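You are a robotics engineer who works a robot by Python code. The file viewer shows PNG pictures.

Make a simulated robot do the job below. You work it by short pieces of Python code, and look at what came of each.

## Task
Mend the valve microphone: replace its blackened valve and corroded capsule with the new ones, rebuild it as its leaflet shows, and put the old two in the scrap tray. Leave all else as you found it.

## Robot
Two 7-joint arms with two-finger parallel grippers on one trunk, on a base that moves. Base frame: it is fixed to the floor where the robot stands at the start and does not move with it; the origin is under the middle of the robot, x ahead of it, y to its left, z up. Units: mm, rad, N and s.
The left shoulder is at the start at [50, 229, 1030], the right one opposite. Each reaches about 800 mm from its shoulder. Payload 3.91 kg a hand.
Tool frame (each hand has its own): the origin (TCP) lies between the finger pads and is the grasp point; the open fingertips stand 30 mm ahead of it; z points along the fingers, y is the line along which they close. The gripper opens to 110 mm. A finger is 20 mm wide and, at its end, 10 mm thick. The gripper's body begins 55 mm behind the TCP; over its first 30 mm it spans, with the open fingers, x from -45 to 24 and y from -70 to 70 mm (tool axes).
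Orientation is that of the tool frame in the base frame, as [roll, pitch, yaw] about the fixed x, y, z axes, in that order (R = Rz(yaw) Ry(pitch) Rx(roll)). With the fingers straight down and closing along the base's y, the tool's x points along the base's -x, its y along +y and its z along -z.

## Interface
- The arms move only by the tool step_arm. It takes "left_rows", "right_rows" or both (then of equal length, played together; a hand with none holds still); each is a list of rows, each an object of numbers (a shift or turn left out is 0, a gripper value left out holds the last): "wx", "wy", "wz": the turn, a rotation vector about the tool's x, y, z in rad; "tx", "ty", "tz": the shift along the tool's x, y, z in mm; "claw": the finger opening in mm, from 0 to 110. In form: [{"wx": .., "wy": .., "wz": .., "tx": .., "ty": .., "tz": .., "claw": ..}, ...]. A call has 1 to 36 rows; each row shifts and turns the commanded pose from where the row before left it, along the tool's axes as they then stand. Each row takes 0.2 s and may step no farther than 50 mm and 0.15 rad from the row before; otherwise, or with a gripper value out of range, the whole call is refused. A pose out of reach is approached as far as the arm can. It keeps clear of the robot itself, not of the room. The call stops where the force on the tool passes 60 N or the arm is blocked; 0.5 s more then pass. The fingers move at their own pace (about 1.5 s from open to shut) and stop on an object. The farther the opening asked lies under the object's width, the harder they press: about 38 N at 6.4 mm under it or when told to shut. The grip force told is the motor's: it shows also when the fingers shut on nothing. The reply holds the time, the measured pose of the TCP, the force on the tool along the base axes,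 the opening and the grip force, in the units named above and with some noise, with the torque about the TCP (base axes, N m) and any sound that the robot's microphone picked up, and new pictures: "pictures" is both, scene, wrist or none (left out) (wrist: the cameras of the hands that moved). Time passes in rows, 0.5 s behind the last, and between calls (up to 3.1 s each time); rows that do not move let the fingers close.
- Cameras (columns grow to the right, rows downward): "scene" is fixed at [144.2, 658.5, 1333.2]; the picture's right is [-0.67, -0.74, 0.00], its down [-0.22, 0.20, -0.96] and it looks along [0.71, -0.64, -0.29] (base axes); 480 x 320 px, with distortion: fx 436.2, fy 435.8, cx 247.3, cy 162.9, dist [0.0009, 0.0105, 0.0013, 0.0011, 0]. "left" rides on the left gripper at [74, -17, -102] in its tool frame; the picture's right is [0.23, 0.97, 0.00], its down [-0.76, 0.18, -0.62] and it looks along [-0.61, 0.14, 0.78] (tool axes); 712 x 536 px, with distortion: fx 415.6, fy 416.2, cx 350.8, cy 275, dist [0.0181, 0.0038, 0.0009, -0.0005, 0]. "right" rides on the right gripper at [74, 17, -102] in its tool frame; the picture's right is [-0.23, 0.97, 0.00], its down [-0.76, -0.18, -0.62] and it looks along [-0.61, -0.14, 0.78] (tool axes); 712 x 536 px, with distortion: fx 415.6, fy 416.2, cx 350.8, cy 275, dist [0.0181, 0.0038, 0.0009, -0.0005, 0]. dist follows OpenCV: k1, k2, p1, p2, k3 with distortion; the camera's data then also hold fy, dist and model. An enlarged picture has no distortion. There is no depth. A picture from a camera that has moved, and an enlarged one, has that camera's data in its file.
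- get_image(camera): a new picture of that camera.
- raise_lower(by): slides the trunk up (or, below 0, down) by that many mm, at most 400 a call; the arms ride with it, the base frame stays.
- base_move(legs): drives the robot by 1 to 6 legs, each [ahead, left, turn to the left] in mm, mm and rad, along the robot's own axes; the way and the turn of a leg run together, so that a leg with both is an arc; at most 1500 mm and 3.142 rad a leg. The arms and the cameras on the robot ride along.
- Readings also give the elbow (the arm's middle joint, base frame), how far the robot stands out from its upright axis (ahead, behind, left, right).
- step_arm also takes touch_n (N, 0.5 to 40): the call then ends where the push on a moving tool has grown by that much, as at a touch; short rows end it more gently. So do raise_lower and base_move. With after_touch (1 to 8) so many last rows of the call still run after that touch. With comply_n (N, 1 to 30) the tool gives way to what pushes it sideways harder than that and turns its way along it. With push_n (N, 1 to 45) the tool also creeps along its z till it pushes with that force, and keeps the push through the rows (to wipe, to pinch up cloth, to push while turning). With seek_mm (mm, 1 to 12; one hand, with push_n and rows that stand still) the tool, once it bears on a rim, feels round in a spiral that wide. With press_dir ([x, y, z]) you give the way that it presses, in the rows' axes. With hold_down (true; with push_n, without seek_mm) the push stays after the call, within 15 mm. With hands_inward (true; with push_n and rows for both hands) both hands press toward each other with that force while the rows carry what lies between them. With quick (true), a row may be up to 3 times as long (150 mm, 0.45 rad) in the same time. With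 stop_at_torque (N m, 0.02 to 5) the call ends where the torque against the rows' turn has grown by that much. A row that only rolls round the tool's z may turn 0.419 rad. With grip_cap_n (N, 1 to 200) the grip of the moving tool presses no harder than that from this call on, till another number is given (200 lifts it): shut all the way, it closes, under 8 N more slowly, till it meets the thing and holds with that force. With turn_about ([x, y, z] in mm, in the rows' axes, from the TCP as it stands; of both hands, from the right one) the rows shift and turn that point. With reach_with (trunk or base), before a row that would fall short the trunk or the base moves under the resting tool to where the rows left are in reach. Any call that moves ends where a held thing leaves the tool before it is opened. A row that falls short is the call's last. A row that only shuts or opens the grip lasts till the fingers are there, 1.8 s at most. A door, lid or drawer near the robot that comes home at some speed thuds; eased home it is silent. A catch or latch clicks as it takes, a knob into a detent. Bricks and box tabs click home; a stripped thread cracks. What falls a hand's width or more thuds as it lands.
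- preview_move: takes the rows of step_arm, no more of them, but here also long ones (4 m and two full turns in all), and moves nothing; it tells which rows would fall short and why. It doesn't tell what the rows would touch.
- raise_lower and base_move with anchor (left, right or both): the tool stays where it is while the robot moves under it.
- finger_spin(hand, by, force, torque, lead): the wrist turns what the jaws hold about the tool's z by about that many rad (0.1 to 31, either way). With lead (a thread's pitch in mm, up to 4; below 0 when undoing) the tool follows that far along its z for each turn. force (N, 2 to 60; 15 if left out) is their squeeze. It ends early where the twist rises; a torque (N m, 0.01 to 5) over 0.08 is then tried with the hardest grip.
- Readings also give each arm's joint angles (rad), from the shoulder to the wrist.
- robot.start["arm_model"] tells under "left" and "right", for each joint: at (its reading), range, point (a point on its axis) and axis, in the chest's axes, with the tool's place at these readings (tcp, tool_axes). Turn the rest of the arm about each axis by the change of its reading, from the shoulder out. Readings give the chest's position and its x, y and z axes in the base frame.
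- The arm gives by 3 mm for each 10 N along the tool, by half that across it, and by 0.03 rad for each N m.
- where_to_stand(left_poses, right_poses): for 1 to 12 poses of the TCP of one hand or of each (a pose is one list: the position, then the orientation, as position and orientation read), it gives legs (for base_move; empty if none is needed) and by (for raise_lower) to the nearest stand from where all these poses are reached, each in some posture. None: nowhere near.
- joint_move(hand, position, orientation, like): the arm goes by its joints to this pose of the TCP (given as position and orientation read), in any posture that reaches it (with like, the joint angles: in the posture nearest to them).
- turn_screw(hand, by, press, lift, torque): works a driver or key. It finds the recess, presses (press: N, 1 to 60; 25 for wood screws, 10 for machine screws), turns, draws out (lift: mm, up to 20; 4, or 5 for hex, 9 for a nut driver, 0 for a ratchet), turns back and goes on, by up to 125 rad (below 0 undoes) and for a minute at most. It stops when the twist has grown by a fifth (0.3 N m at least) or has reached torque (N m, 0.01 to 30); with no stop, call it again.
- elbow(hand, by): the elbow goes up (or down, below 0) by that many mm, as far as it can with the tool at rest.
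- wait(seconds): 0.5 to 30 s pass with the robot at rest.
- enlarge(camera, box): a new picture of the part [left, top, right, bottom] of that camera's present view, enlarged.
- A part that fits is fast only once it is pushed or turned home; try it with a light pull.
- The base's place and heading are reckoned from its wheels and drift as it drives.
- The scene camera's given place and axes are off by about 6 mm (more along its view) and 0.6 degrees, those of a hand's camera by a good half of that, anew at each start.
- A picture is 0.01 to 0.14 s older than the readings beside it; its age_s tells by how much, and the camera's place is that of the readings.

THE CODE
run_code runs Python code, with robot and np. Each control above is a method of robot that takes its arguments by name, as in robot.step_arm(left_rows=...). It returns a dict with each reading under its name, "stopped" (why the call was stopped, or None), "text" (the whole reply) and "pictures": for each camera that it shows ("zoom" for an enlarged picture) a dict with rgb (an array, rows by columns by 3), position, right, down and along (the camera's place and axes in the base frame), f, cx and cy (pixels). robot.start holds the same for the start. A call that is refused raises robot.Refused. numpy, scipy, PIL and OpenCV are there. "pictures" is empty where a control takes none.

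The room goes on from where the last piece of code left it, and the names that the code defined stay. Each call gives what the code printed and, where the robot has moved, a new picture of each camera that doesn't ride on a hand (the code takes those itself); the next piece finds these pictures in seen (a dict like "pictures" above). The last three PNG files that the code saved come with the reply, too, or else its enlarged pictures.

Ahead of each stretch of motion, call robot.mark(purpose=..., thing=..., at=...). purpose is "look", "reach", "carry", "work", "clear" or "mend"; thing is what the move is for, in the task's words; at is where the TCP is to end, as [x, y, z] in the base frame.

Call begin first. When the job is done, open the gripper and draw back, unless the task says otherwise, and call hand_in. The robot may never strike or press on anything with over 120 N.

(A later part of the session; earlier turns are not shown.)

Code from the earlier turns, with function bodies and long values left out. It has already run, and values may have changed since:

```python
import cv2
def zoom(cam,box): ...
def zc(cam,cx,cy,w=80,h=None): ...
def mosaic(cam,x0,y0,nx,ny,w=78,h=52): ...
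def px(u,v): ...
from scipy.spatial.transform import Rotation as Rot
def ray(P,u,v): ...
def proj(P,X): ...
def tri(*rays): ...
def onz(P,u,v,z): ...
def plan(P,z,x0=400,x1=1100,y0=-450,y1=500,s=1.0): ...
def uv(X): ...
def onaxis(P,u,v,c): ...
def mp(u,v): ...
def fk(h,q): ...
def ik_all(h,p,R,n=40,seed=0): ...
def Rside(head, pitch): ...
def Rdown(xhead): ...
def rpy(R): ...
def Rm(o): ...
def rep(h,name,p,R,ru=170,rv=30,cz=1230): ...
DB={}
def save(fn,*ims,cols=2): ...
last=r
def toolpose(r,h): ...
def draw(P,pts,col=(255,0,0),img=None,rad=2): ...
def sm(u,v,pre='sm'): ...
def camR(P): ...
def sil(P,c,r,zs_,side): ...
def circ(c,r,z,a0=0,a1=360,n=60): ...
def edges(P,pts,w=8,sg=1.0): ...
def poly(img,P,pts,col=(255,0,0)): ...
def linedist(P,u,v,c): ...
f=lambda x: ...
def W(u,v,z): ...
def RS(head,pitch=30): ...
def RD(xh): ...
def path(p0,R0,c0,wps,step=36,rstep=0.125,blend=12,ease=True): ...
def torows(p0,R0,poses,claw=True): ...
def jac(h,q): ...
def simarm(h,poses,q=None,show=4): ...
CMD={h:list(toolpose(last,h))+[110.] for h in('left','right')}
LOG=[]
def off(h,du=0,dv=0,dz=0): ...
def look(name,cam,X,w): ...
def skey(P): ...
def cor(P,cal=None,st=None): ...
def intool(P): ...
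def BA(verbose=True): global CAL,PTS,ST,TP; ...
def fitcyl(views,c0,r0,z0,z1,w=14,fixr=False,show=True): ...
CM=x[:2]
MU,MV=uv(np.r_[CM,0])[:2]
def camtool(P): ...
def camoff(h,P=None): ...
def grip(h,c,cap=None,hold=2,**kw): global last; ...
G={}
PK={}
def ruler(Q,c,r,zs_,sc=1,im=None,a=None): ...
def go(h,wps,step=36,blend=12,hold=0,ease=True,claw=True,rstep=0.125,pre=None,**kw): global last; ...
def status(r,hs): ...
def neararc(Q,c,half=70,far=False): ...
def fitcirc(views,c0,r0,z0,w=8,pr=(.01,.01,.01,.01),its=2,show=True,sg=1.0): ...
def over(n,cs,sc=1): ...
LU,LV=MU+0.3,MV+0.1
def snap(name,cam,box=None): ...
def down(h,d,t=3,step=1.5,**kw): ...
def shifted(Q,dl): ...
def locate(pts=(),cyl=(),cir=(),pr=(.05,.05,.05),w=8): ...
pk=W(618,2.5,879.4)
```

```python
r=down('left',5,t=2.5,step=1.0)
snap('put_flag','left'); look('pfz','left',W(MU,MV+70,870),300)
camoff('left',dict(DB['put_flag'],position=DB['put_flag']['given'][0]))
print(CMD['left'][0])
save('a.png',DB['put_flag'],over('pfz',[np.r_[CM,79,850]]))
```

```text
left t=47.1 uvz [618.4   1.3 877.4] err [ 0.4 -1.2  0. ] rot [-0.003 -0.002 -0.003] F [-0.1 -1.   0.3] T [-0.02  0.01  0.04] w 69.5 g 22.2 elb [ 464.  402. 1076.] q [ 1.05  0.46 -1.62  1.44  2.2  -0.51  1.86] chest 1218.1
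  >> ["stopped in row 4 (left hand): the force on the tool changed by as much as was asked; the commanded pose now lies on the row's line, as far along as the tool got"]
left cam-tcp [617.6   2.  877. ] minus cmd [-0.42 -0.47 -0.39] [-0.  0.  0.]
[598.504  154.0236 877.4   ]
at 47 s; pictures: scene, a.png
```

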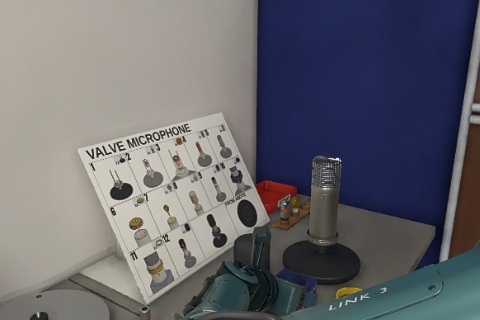

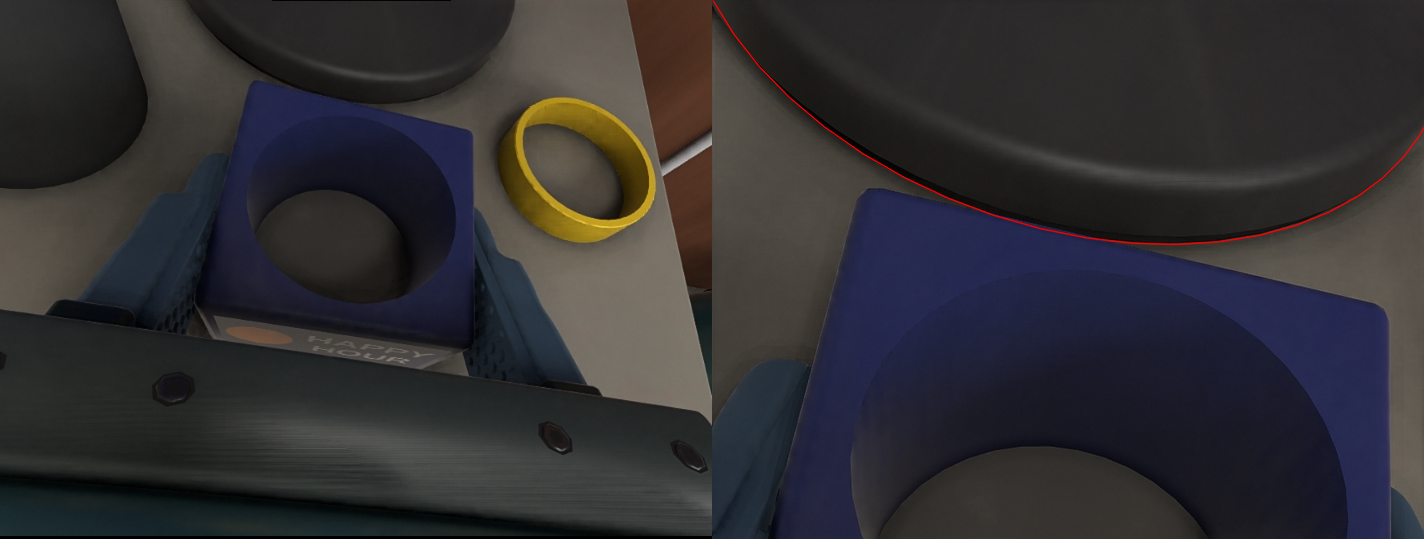

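```python
PK['flag']=(CMD['left'][0].copy(),CMD['left'][1].copy())
robot.mark(purpose='reach',thing='mesh head',at=list(W(LU,LV+8,1055)))
r=go('left',[(off('left',dv=12,dz=60),),(W(LU-2,LV+110,1070),),(W(LU,LV+60,1080),None,80)],pre=84,hold=1)
snap('L9','left'); look('L9z','left',W(MU,MV,1025),300)
dl=locate(cyl=[('L9z',CM,27.25,975,1008)],cir=[('L9z',CM,27.25,1010.5,60,0)])
save('a.png',DB['L9'],over('L9z',[np.r_[CM,27.25,1010.5]]))
```

```text
left t=49.8 uvz [ 630.5 -100.5 1080.4] err [ 0.9 -0.7  0.4] rot [-0.001 -0.001 -0.001] F [ 0.  -1.1  0.5] T [ 0.04 -0.    0.  ] w 80.6 g 0.1 elb [ 522.  344. 1211.] q [ 1.56  0.26 -1.69  1.52  2.15 -0.5   2.46] chest 1216.8
hand is off its command by (uvz) [-0.02 -0.19  2.72] res 0.03 0.61
at 50 s; pictures: scene, a.png
```

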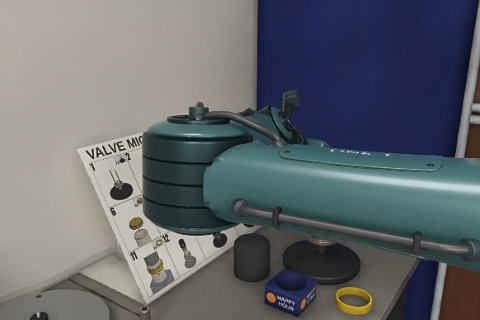

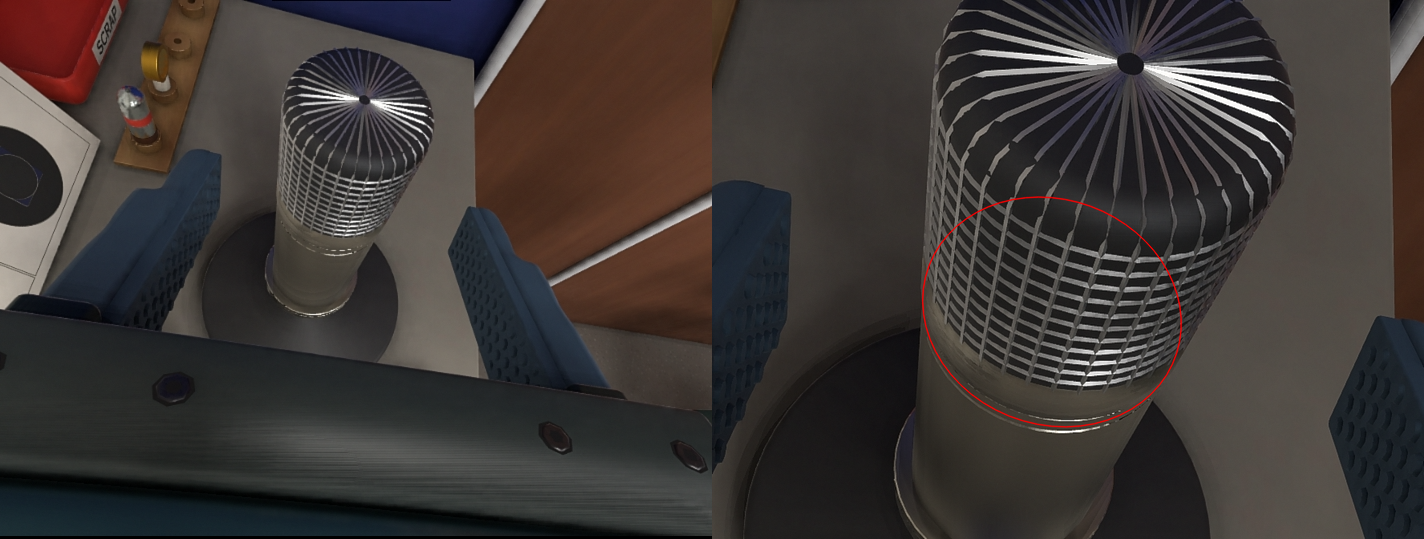

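```python
G['grille']=W(LU,LV+8,1054)
r=go('left',[(G['grille'],None,68)],step=20,hold=1)
r=grip('left',44,cap=20)
snap('hold_grille0','left')
robot.mark(purpose='work',thing='mesh head',at=list(off('left',dz=12)))
r=go('left',[(off('left',dz=12),)],step=3,ease=False,touch_n=8,claw=False)
snap('hold_grille','left')
save('a.png',DB['hold_grille0'],DB['hold_grille'],look('t1','right',W(MU,MV,1020),110))
```

```text
left t=51.1 uvz [ 629.9 -151.1 1054.1] err [0.3 0.7 0.1] rot [-0.001 -0.    -0.005] F [-0.3 -1.1 -0.1] T [ 0.05  0.02 -0.02] w 68.7 g 0.1 elb [ 527.  289. 1198.] q [ 1.51  0.09 -1.71  1.36  2.15 -0.46  2.43] chest 1218.0
left t=52.7 uvz [ 629.5 -152.  1055. ] err [-0.1 -0.2  1. ] rot [-0.001 -0.001 -0.003] F [ 0.2  0.  -0.6] T [ 0.01 -0.03  0.04] w 53.9 g 18.3 elb [ 525.  290. 1198.] q [ 1.52  0.09 -1.72  1.37  2.15 -0.46  2.44] chest 1218.0
left t=53.9 uvz [ 629.9 -152.  1054.5] err [ 0.3 -0.2  0. ] rot [-0.002 -0.001 -0.004] F [ 0.4  0.3 -0.1] T [ 0.   -0.02  0.01] w 53.9 g 17.9 elb [ 527.  289. 1196.] q [ 1.51  0.09 -1.71  1.37  2.14 -0.46  2.44] chest 1218.1
  >> ['heard: pop', "stopped in row 3 (left hand): the force on the tool changed by as much as was asked; the commanded pose now lies on the row's line, as far along as the tool got"]
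at 54 s; pictures: scene, a.png
```

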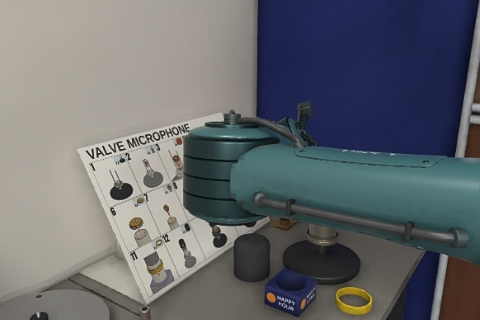

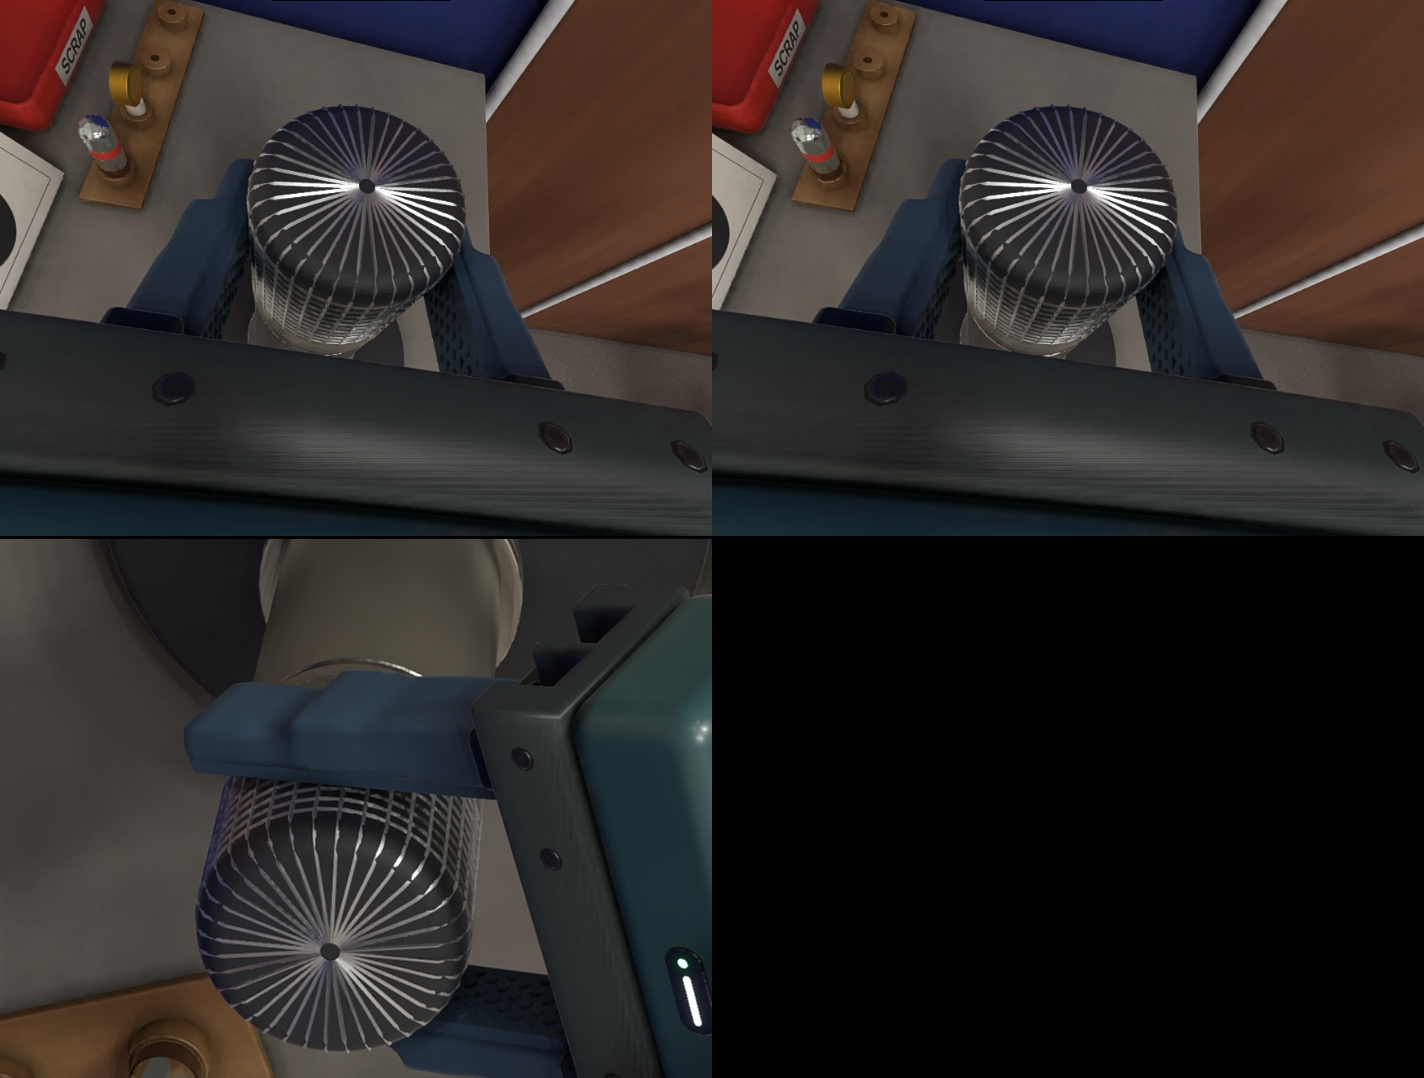

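```python
r=go('left',[(off('left',dz=14),)],step=3.5,ease=False,touch_n=12,claw=False)
save('a.png',snap('tmp','left'),look('t1','right',W(MU,MV,1020),110))
```

```text
left t=55.0 uvz [ 629.4 -151.6 1068. ] err [-0.1  0.2 -0.5] rot [ 0.003 -0.001 -0.003] F [-0.1  0.1 -2.4] T [0.   0.01 0.  ] w 53.9 g 18.4 elb [ 526.  293. 1207.] q [ 1.54  0.09 -1.7   1.37  2.15 -0.47  2.46] chest 1218.0
at 55 s; pictures: scene, a.png
```

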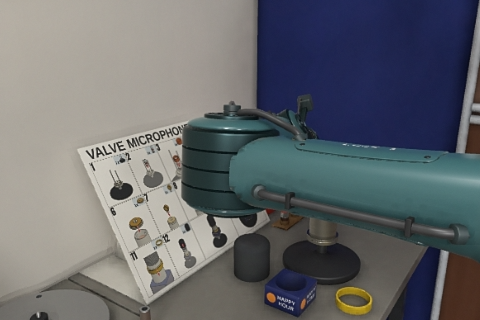

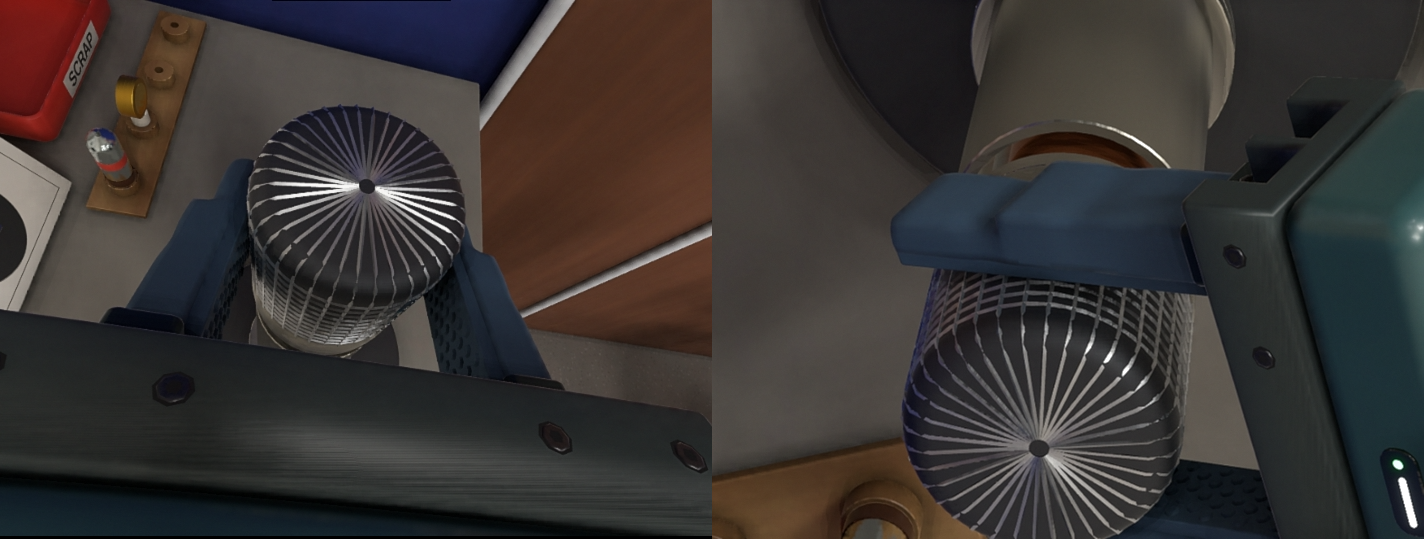

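```python
look('t1','right',W(MU-20,MV,1015),60)
look('t2','left',W(MU,MV+27,1020),160)
look('t3','scene',W(MU,MV,940),90)
save('a.png',DB['t1'],over('t1',[np.r_[CM,27.25,1010.5]]),DB['t2'],DB['t3'])
for n in ('R2leaf',):
    pass
z=zoom('right',[335,280,375,330])['rgb'][::-1,::-1]
save('b.png',z,DB['R2leaf']['rgb'][::-1,::-1])
```

```text
at 55 s; pictures: a.png, b.png
```

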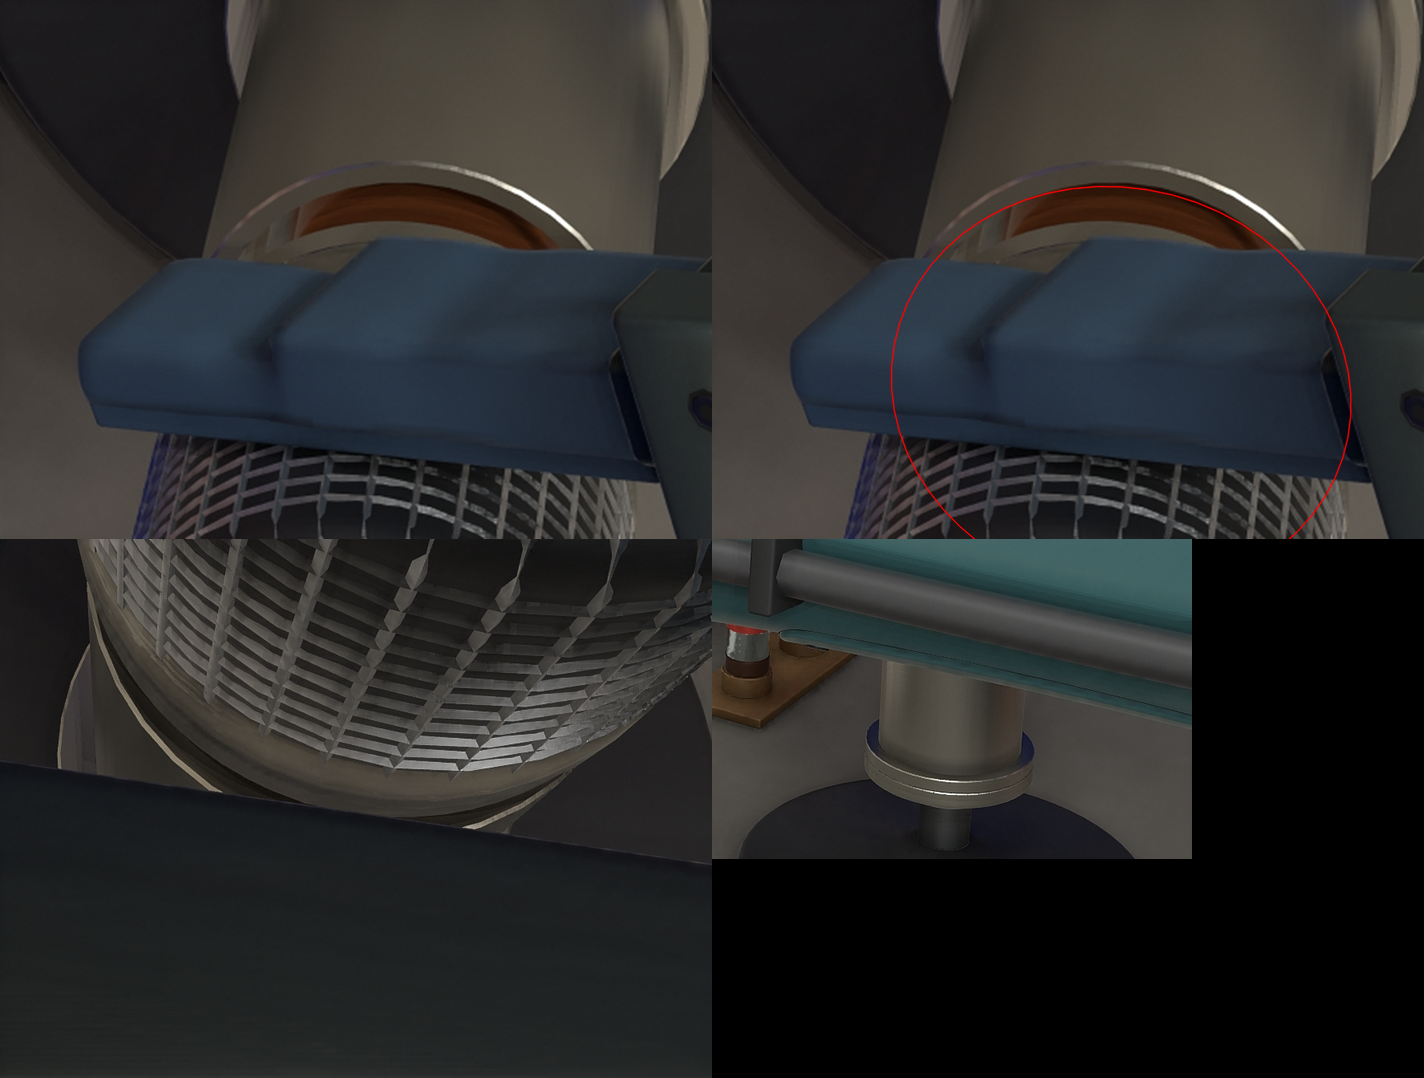

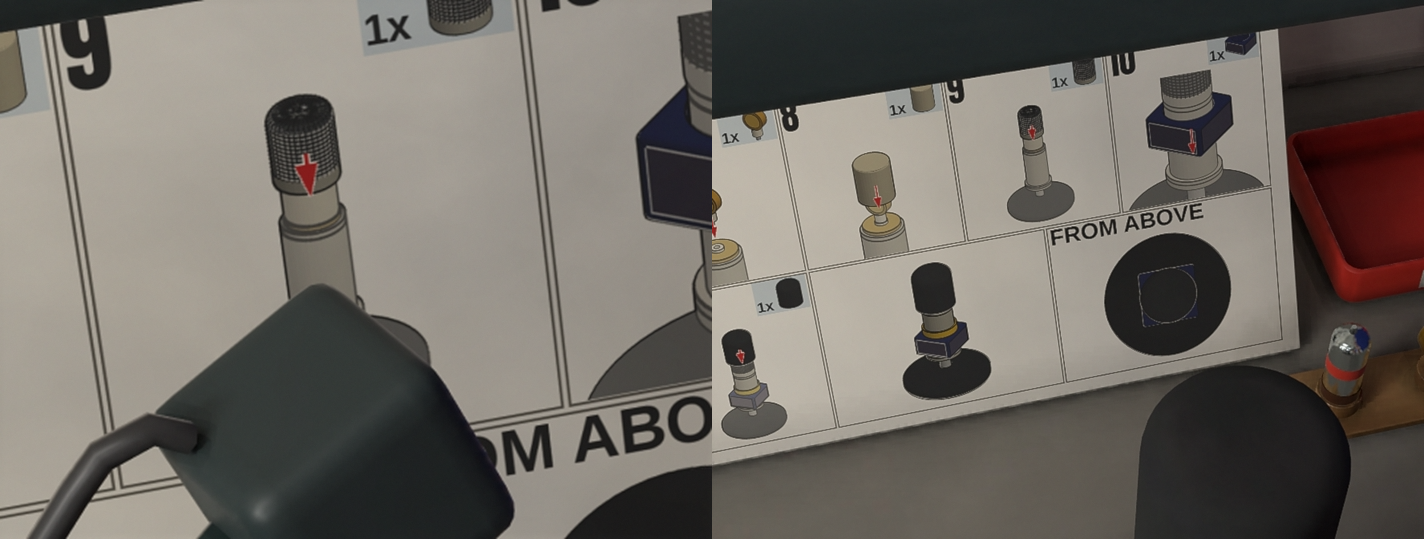

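```python
robot.mark(purpose='mend',thing='mesh head',at=list(G['grille']))
r=go('left',[(off('left',dz=-8),None,None,4),(off('left',dz=-19),None,None,1.5)],ease=False,touch_n=14,claw=False)
snap('t0','left')
look('t1','right',W(MU-20,MV,1015),60)
look('t2','left',W(MU,MV+27,1020),160)
save('a.png',DB['t0'],DB['hold_grille0'],DB['t1'],DB['t2'])
```

```text
left t=57.2 uvz [ 628.9 -152.2 1054.2] err [-0.7 -0.4  4.7] rot [-0.001 -0.003 -0.004] F [-0.4  0.3  7. ] T [ 0.06  0.   -0.03] w 53.9 g 18.7 elb [ 526.  291. 1193.] q [ 1.5   0.09 -1.71  1.36  2.14 -0.46  2.44] chest 1218.0
at 57 s; pictures: scene, a.png
```

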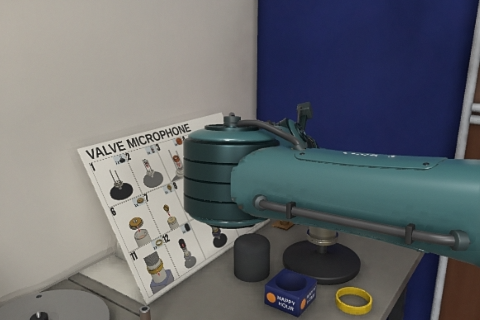

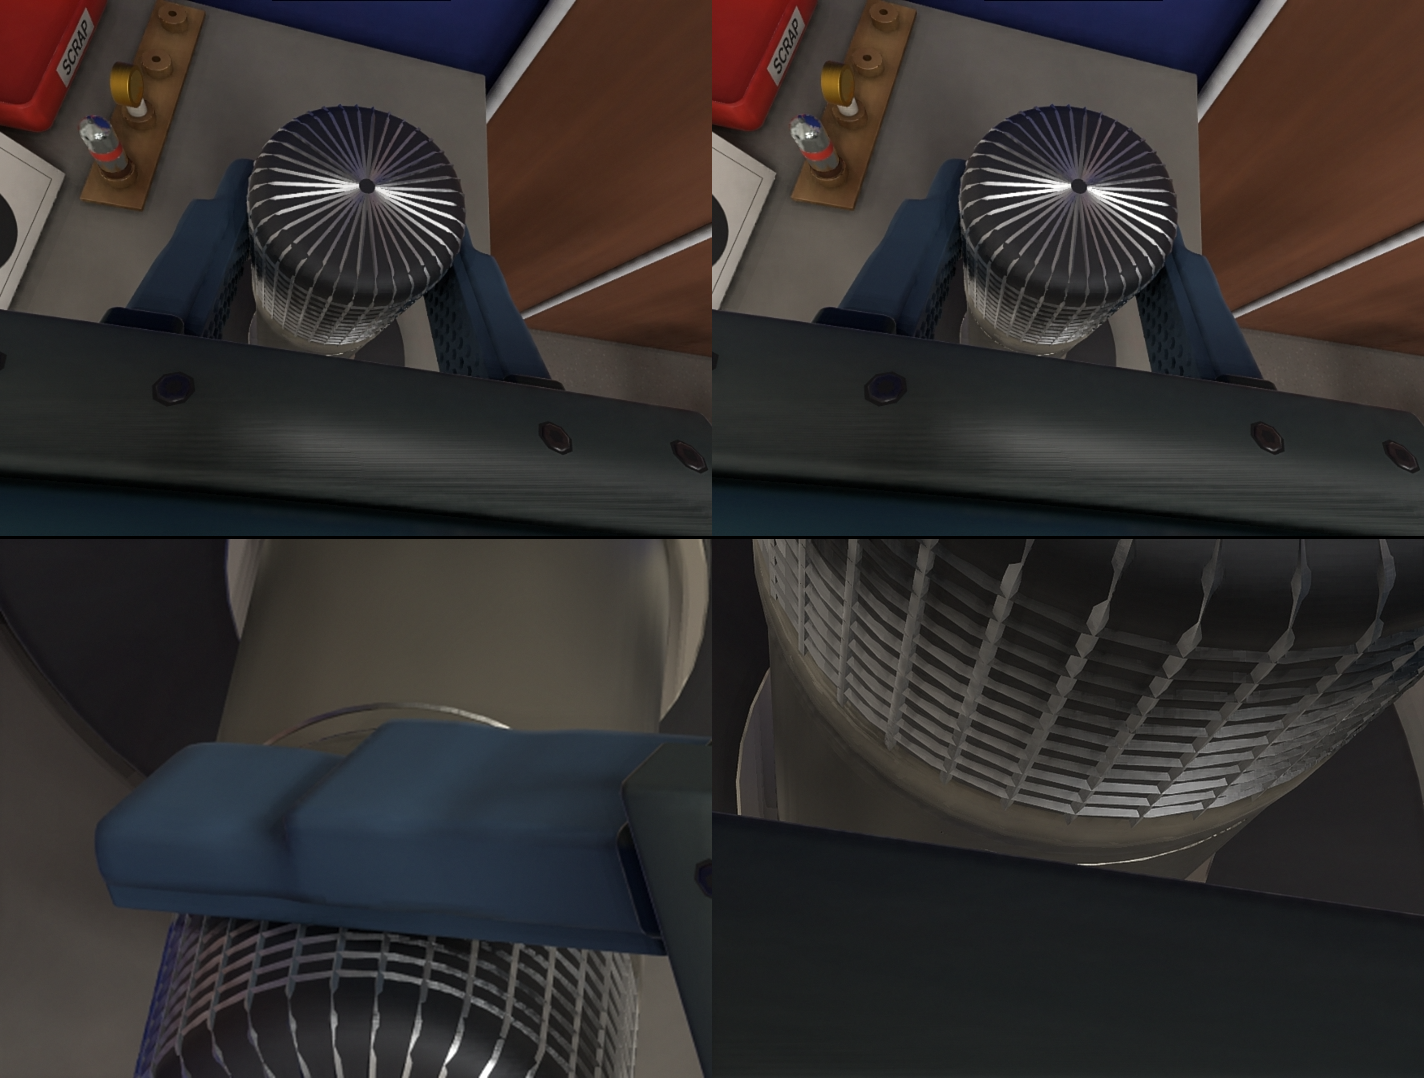

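```python
RP=np.array([r['right_position'] for r in LOG]); print(np.round(RP-CMD['right'][0],1)[::2]); print(RP.mean(0)-CMD['right'][0],RP.std(0))
RR=Rot.from_euler('xyz',[r['right_orientation'] for r in LOG]); print(Rot.from_matrix(RR.mean().as_matrix()@CMD['right'][1].T).as_rotvec())
snap('R3','right'); look('R3a','right',PTS['LRi'],100); look('R3b','right',PTS['hole3'],100); look('R3c','right',PTS['tcorner'],100)
print(DB['R3']['given'][0]-DB['R3']['position'])
save('a.png',*[draw(cor(DB[n]),list(PTS.values()),rad=1) for n in('R3a','R3b','R3c')])
for n,k in (('R3a','LRi'),('R3b','hole3'),('R3c','tcorner')): print(proj(cor(DB[n]),PTS[k]))
p0,R0,c0=CMD['right']; ps=path(p0,R0,c0,[(W(MU-10,MV,1230),RD(90)),(W(MU,MV,1135),None,80)]); simarm('right',ps); print(robot.preview_move(right_rows=torows(p0,R0,ps))['text'])
p0,R0,c0=CMD['left']; ps=path(p0,R0,c0,[(W(LU,LV+14,1003),RS(-90,0))]); simarm('left',ps); print(robot.preview_move(left_rows=torows(p0,R0,ps))['text'])
```

```text
[[ 1.8  0.2  0.9]
 [ 1.8  0.   0.9]
 [ 1.8  0.1  0.9]
 [ 1.7  0.1  0.9]
 [ 1.8  0.   0.9]
 [ 1.7  0.2  0.9]
 [ 1.8  0.   0.9]
 [ 1.8  0.   0.9]
 [ 1.8  0.   0.9]
 [ 1.7 -0.1  0.9]
 [ 1.7  0.1  0.9]
 [ 1.8  0.   0.9]
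 [ 0.4 -0.9  1.2]]
[1.7   0.016 0.916] [0.2728 0.2072 0.0612]
[ 0.0001 -0.002  -0.    ]
[-0.0054 -0.218  -0.1288]
[[358.1486 269.4741]]
[[356.5841 270.7654]]
[[357.3795 268.6169]]
3 [ 2.63  0.56 -1.77  1.61 -0.64  1.9  -1.61] elbow [ 351. -324. 1455.] err 0.0
7 [ 2.55  0.64 -1.91  1.67 -0.79  1.78 -1.27] elbow [ 366. -346. 1430.] err 0.0
11 [ 2.43  0.68 -2.03  1.65 -0.93  1.67 -0.92] elbow [ 387. -358. 1404.] err 0.0
15 [ 2.22  0.73 -2.08  1.72 -1.11  1.47 -0.73] elbow [ 414. -370. 1358.] err 0.0
16 [ 2.19  0.74 -2.08  1.72 -1.14  1.46 -0.73] elbow [ 417. -372. 1351.] err 0.0
every row is in reach
3 [ 0.98  0.12 -1.29  1.3   2.2  -0.5   1.86] elbow [ 476.  299. 1051.] err 0.0
5 [ 0.8   0.06 -1.1   1.21  2.25 -0.62  1.62] elbow [ 445.  281. 1009.] err 0.0
every row is in reach
at 57 s; pictures: scene, a.png
```

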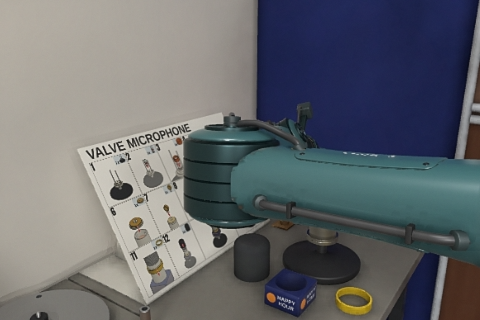

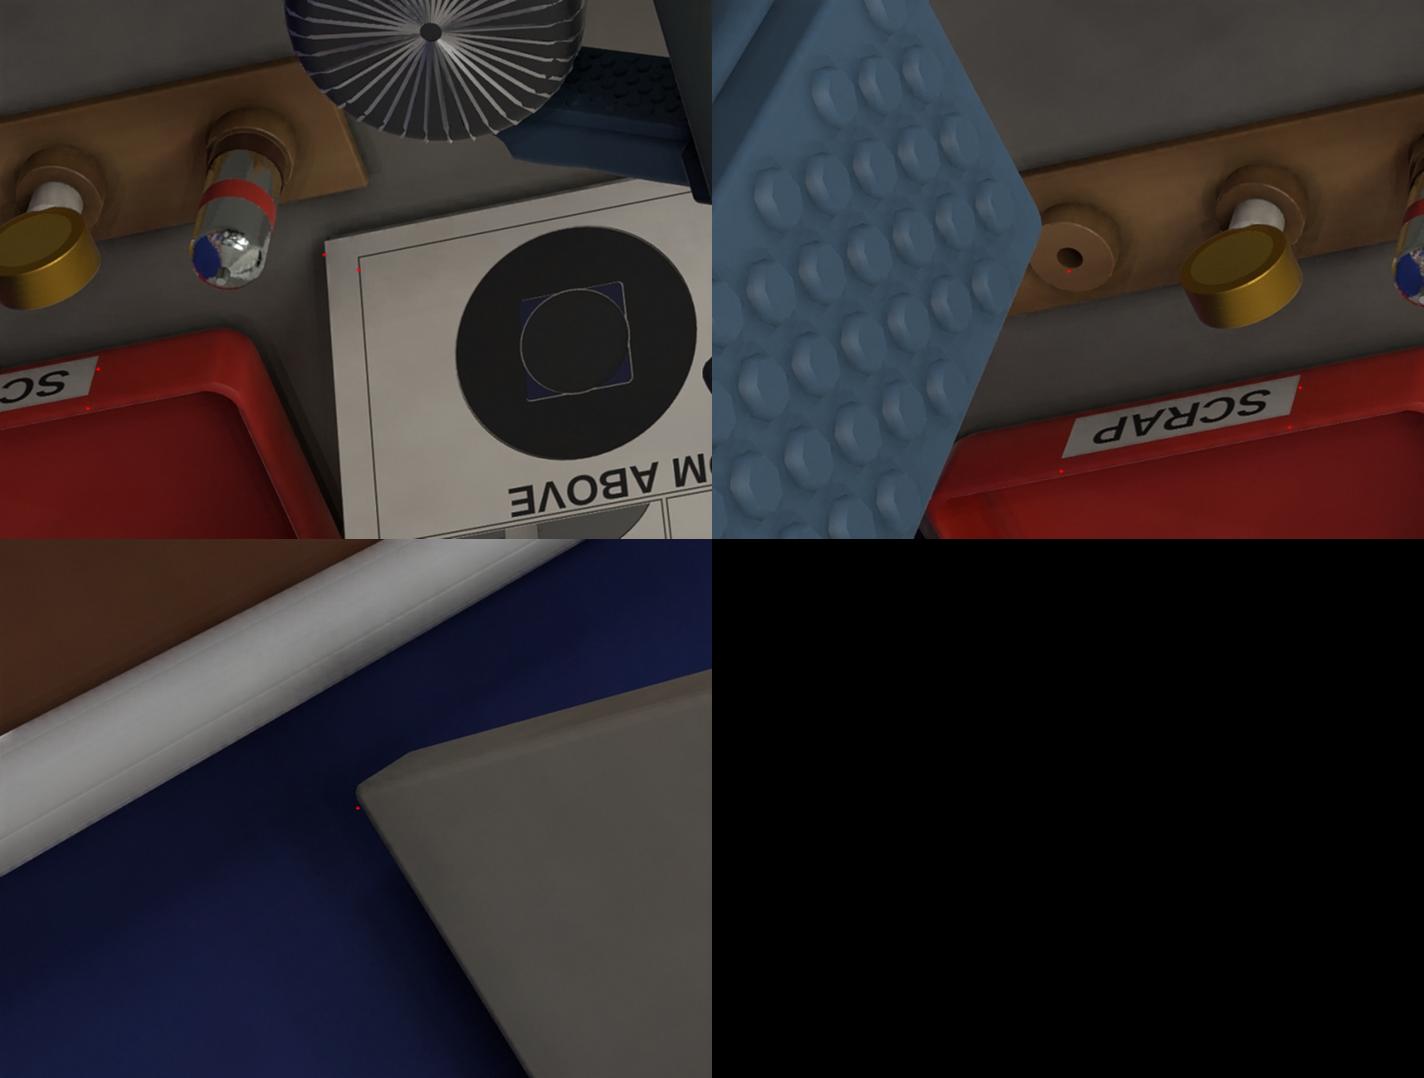

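```python
def ony(Q,u,v,y):
    o,dd=ray(Q,u,v); return o+dd*(y-o[1])/dd[1]
Q=cor(intool(DB['F_right_0'])); print([np.round(ony(Q,u,v,-56.6),1) for u,v in((441,56),(330,241),(215,431),(531,224),(470,365),(410,535))])
Q=cor(intool(DB['F_left_1'])); print([np.round(ony(Q,u,v,56.6),1) for u,v in((251,62),(400,310),(540,535),(151,243),(212,385),(277,535))])
def go2(wl,wr,prel=None,prer=None,hold=0,delayl=0,delayr=0,stepl=36,stepr=36,clawl=True,clawr=True,**kw):
    global last
    rows={};fin={}
    for h,w,pre,dl_,st,cl in(('left',wl,prel,delayl,stepl,clawl),('right',wr,prer,delayr,stepr,clawr)):
        p0,R0,c0=CMD[h]; ps=path(p0,R0,c0 if pre is None else pre,w,step=st); rw=torows(p0,R0,ps,cl)
        if pre is not None: rw=[{'claw':pre}]*3+rw
        rows[h]=[{}]*dl_+rw; fin[h]=list(ps[-1])
    n=max(map(len,rows.values()))+hold; assert n<=36,n
    r=robot.step_arm(**{h+'_rows':rows[h]+[{}]*(n-len(rows[h])) for h in rows},**kw); last=r; LOG.append(r)
    for h in rows: CMD[h]=fin[h] if not r['stopped'] else list(toolpose(r,h))+[fin[h][2]]
    status(r,['left','right']); return r
CMD['left'][0]=CMD['left'][0]+[0,0,2.7]
CMD['right'][0]=CMD['right'][0]+[1.0,0,0.9]
robot.mark(purpose='mend',thing='deck',at=list(W(LU,LV+14,1005)))
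r=go2([(W(LU,LV+14,1005),RS(-90,8),68,14)],[(W(MU-10,MV,1240),RD(90)),(W(MU,MV,1140),None,80)],prel=70,hold=1)
snap('L10','left'); look('L10z','left',W(MU,MV+10,1005),300); snap('R4','right'); look('R4z','right',W(MU,MV,1040),300)
save('a.png',DB['L10'],over('L10z',[np.r_[CM,27.25,1010.5],np.r_[CM,27.25,1016.5]]),DB['R4'],over('R4z',[np.r_[CM,27.25,1010.5],np.r_[CM,1,1086]]))
```

```text
[array([  9.8, -56.6,  29.2]), array([ 10.1, -56.6,   0.2]), array([ 10.5, -56.6, -21.8]), array([ -9.6, -56.6,  29.4]), array([ -9.5, -56.6,   7.9]), array([-10.8, -56.6, -11.4])]
[array([ 9.8, 56.6, 29. ]), array([ 9.9, 56.6, -4.6]), array([ 10.2,  56.6, -26.3]), array([-9.9, 56.6, 29.5]), array([-10. ,  56.6,   9.9]), array([-10.1,  56.6,  -7.1])]
left t=61.8 uvz [ 629.8 -146.4 1003.4] err [ 0.3 -0.6 -1.6] rot [ 0.005 -0.    -0.002] F [-0.4 -0.3  0.8] T [ 0.01 -0.02 -0.05] w 68.2 g 0.0 elb [ 474.  298. 1045.] q [ 0.97  0.12 -1.3   1.28  2.24 -0.51  1.81] chest 1217.2
right t=61.8 uvz [ 628.6 -161.5 1139.9] err [-0.7 -1.6 -0.1] rot [-0.     0.004  0.   ] F [-0.7  0.4 -0.6] T [-0.02  0.   -0.01] w 79.9 g 0.1 elb [ 408. -364. 1375.] q [ 2.3   0.7  -2.21  1.73 -1.05  1.39 -0.77] chest 1217.2
at 62 s; pictures: scene, a.png
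```

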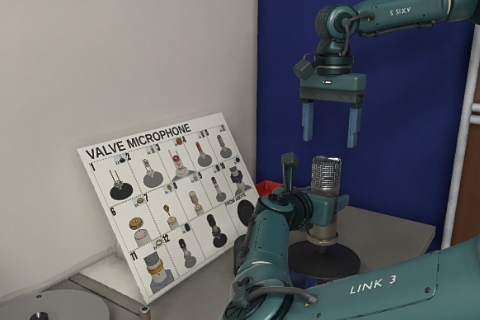

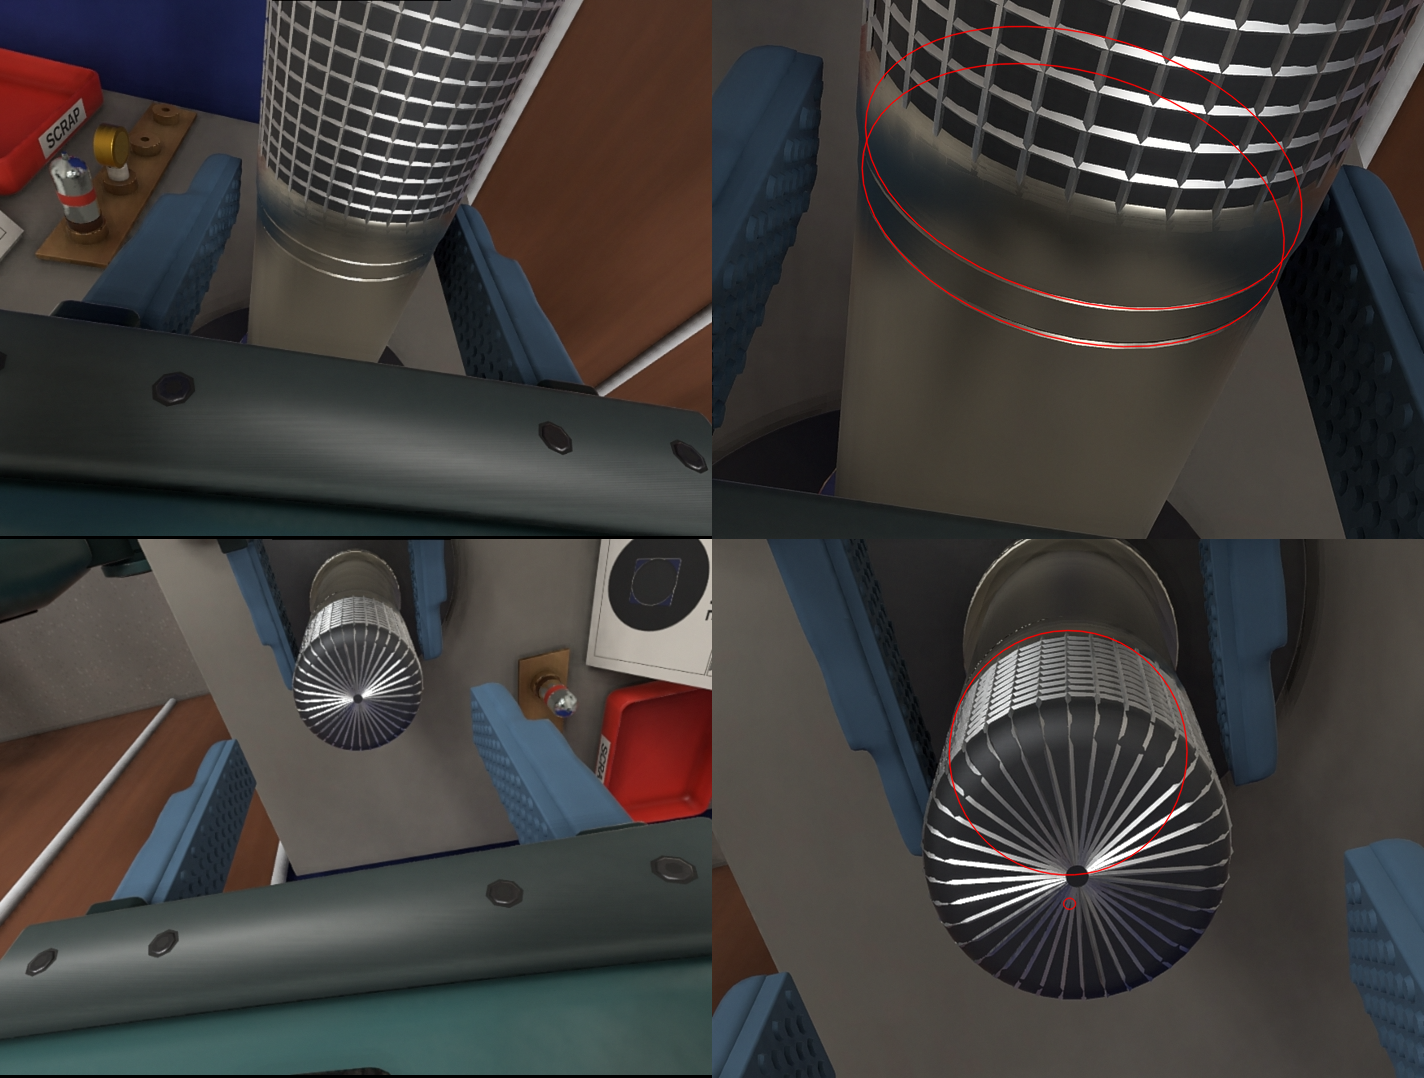

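```python
dl=locate(cyl=[('L10z',CM,27.25,985,1008)],cir=[('L10z',CM,27.25,1010.5,60,0),('L10z',CM,27.25,1016.5,60,0)],w=5)
gt=tri(ray(cor(DB['L9z']),418,63.5),ray(cor(DB['Sgr']),491/2-.25,143/2-.25),ray(cor(DB['hold_ring']),329.5,263.5),ray(cor(DB['hold_flag']),326.5,278.5),ray(cor(DB['L9']),364,100)); print(uv(gt[0]),gt[1])
look('R4a','right',PTS['LRi']+W(-10,-25,0),130); look('R4b','right',PTS['tcorner'],130); look('Sf','scene',W(MU,MV,1120),100)
save('a.png',*[draw(cor(DB[n]),list(PTS.values()),rad=1) for n in('R4a','R4b')],cv2.resize(draw(cor(DB['Sf']),[gt[0]]+[CMD['right'][0]+CMD['right'][1]@[x,y,29.5] for x in(-10,10) for y in(-41.6,41.6)],rad=1),None,fx=1.48,fy=1.48))
for n,k in (('R4a','LRi'),('R4a','lab1'),('R4a','lab2'),('R4b','tcorner')): print(proj(cor(DB[n]),PTS[k]))
```

```text
hand is off its command by (uvz) [-0.18 -0.73 -0.93] res 0.21 0.46
[ 629.2252 -158.6161 1081.4758] [0.5, 0.8, 0.5, 0.2, 0.6]
[[434.4127 112.5388]]
[[478.828  537.5197]]
[[526.3693 583.7125]]
[[355.7981 269.3876]]
at 62 s; pictures: a.png
```

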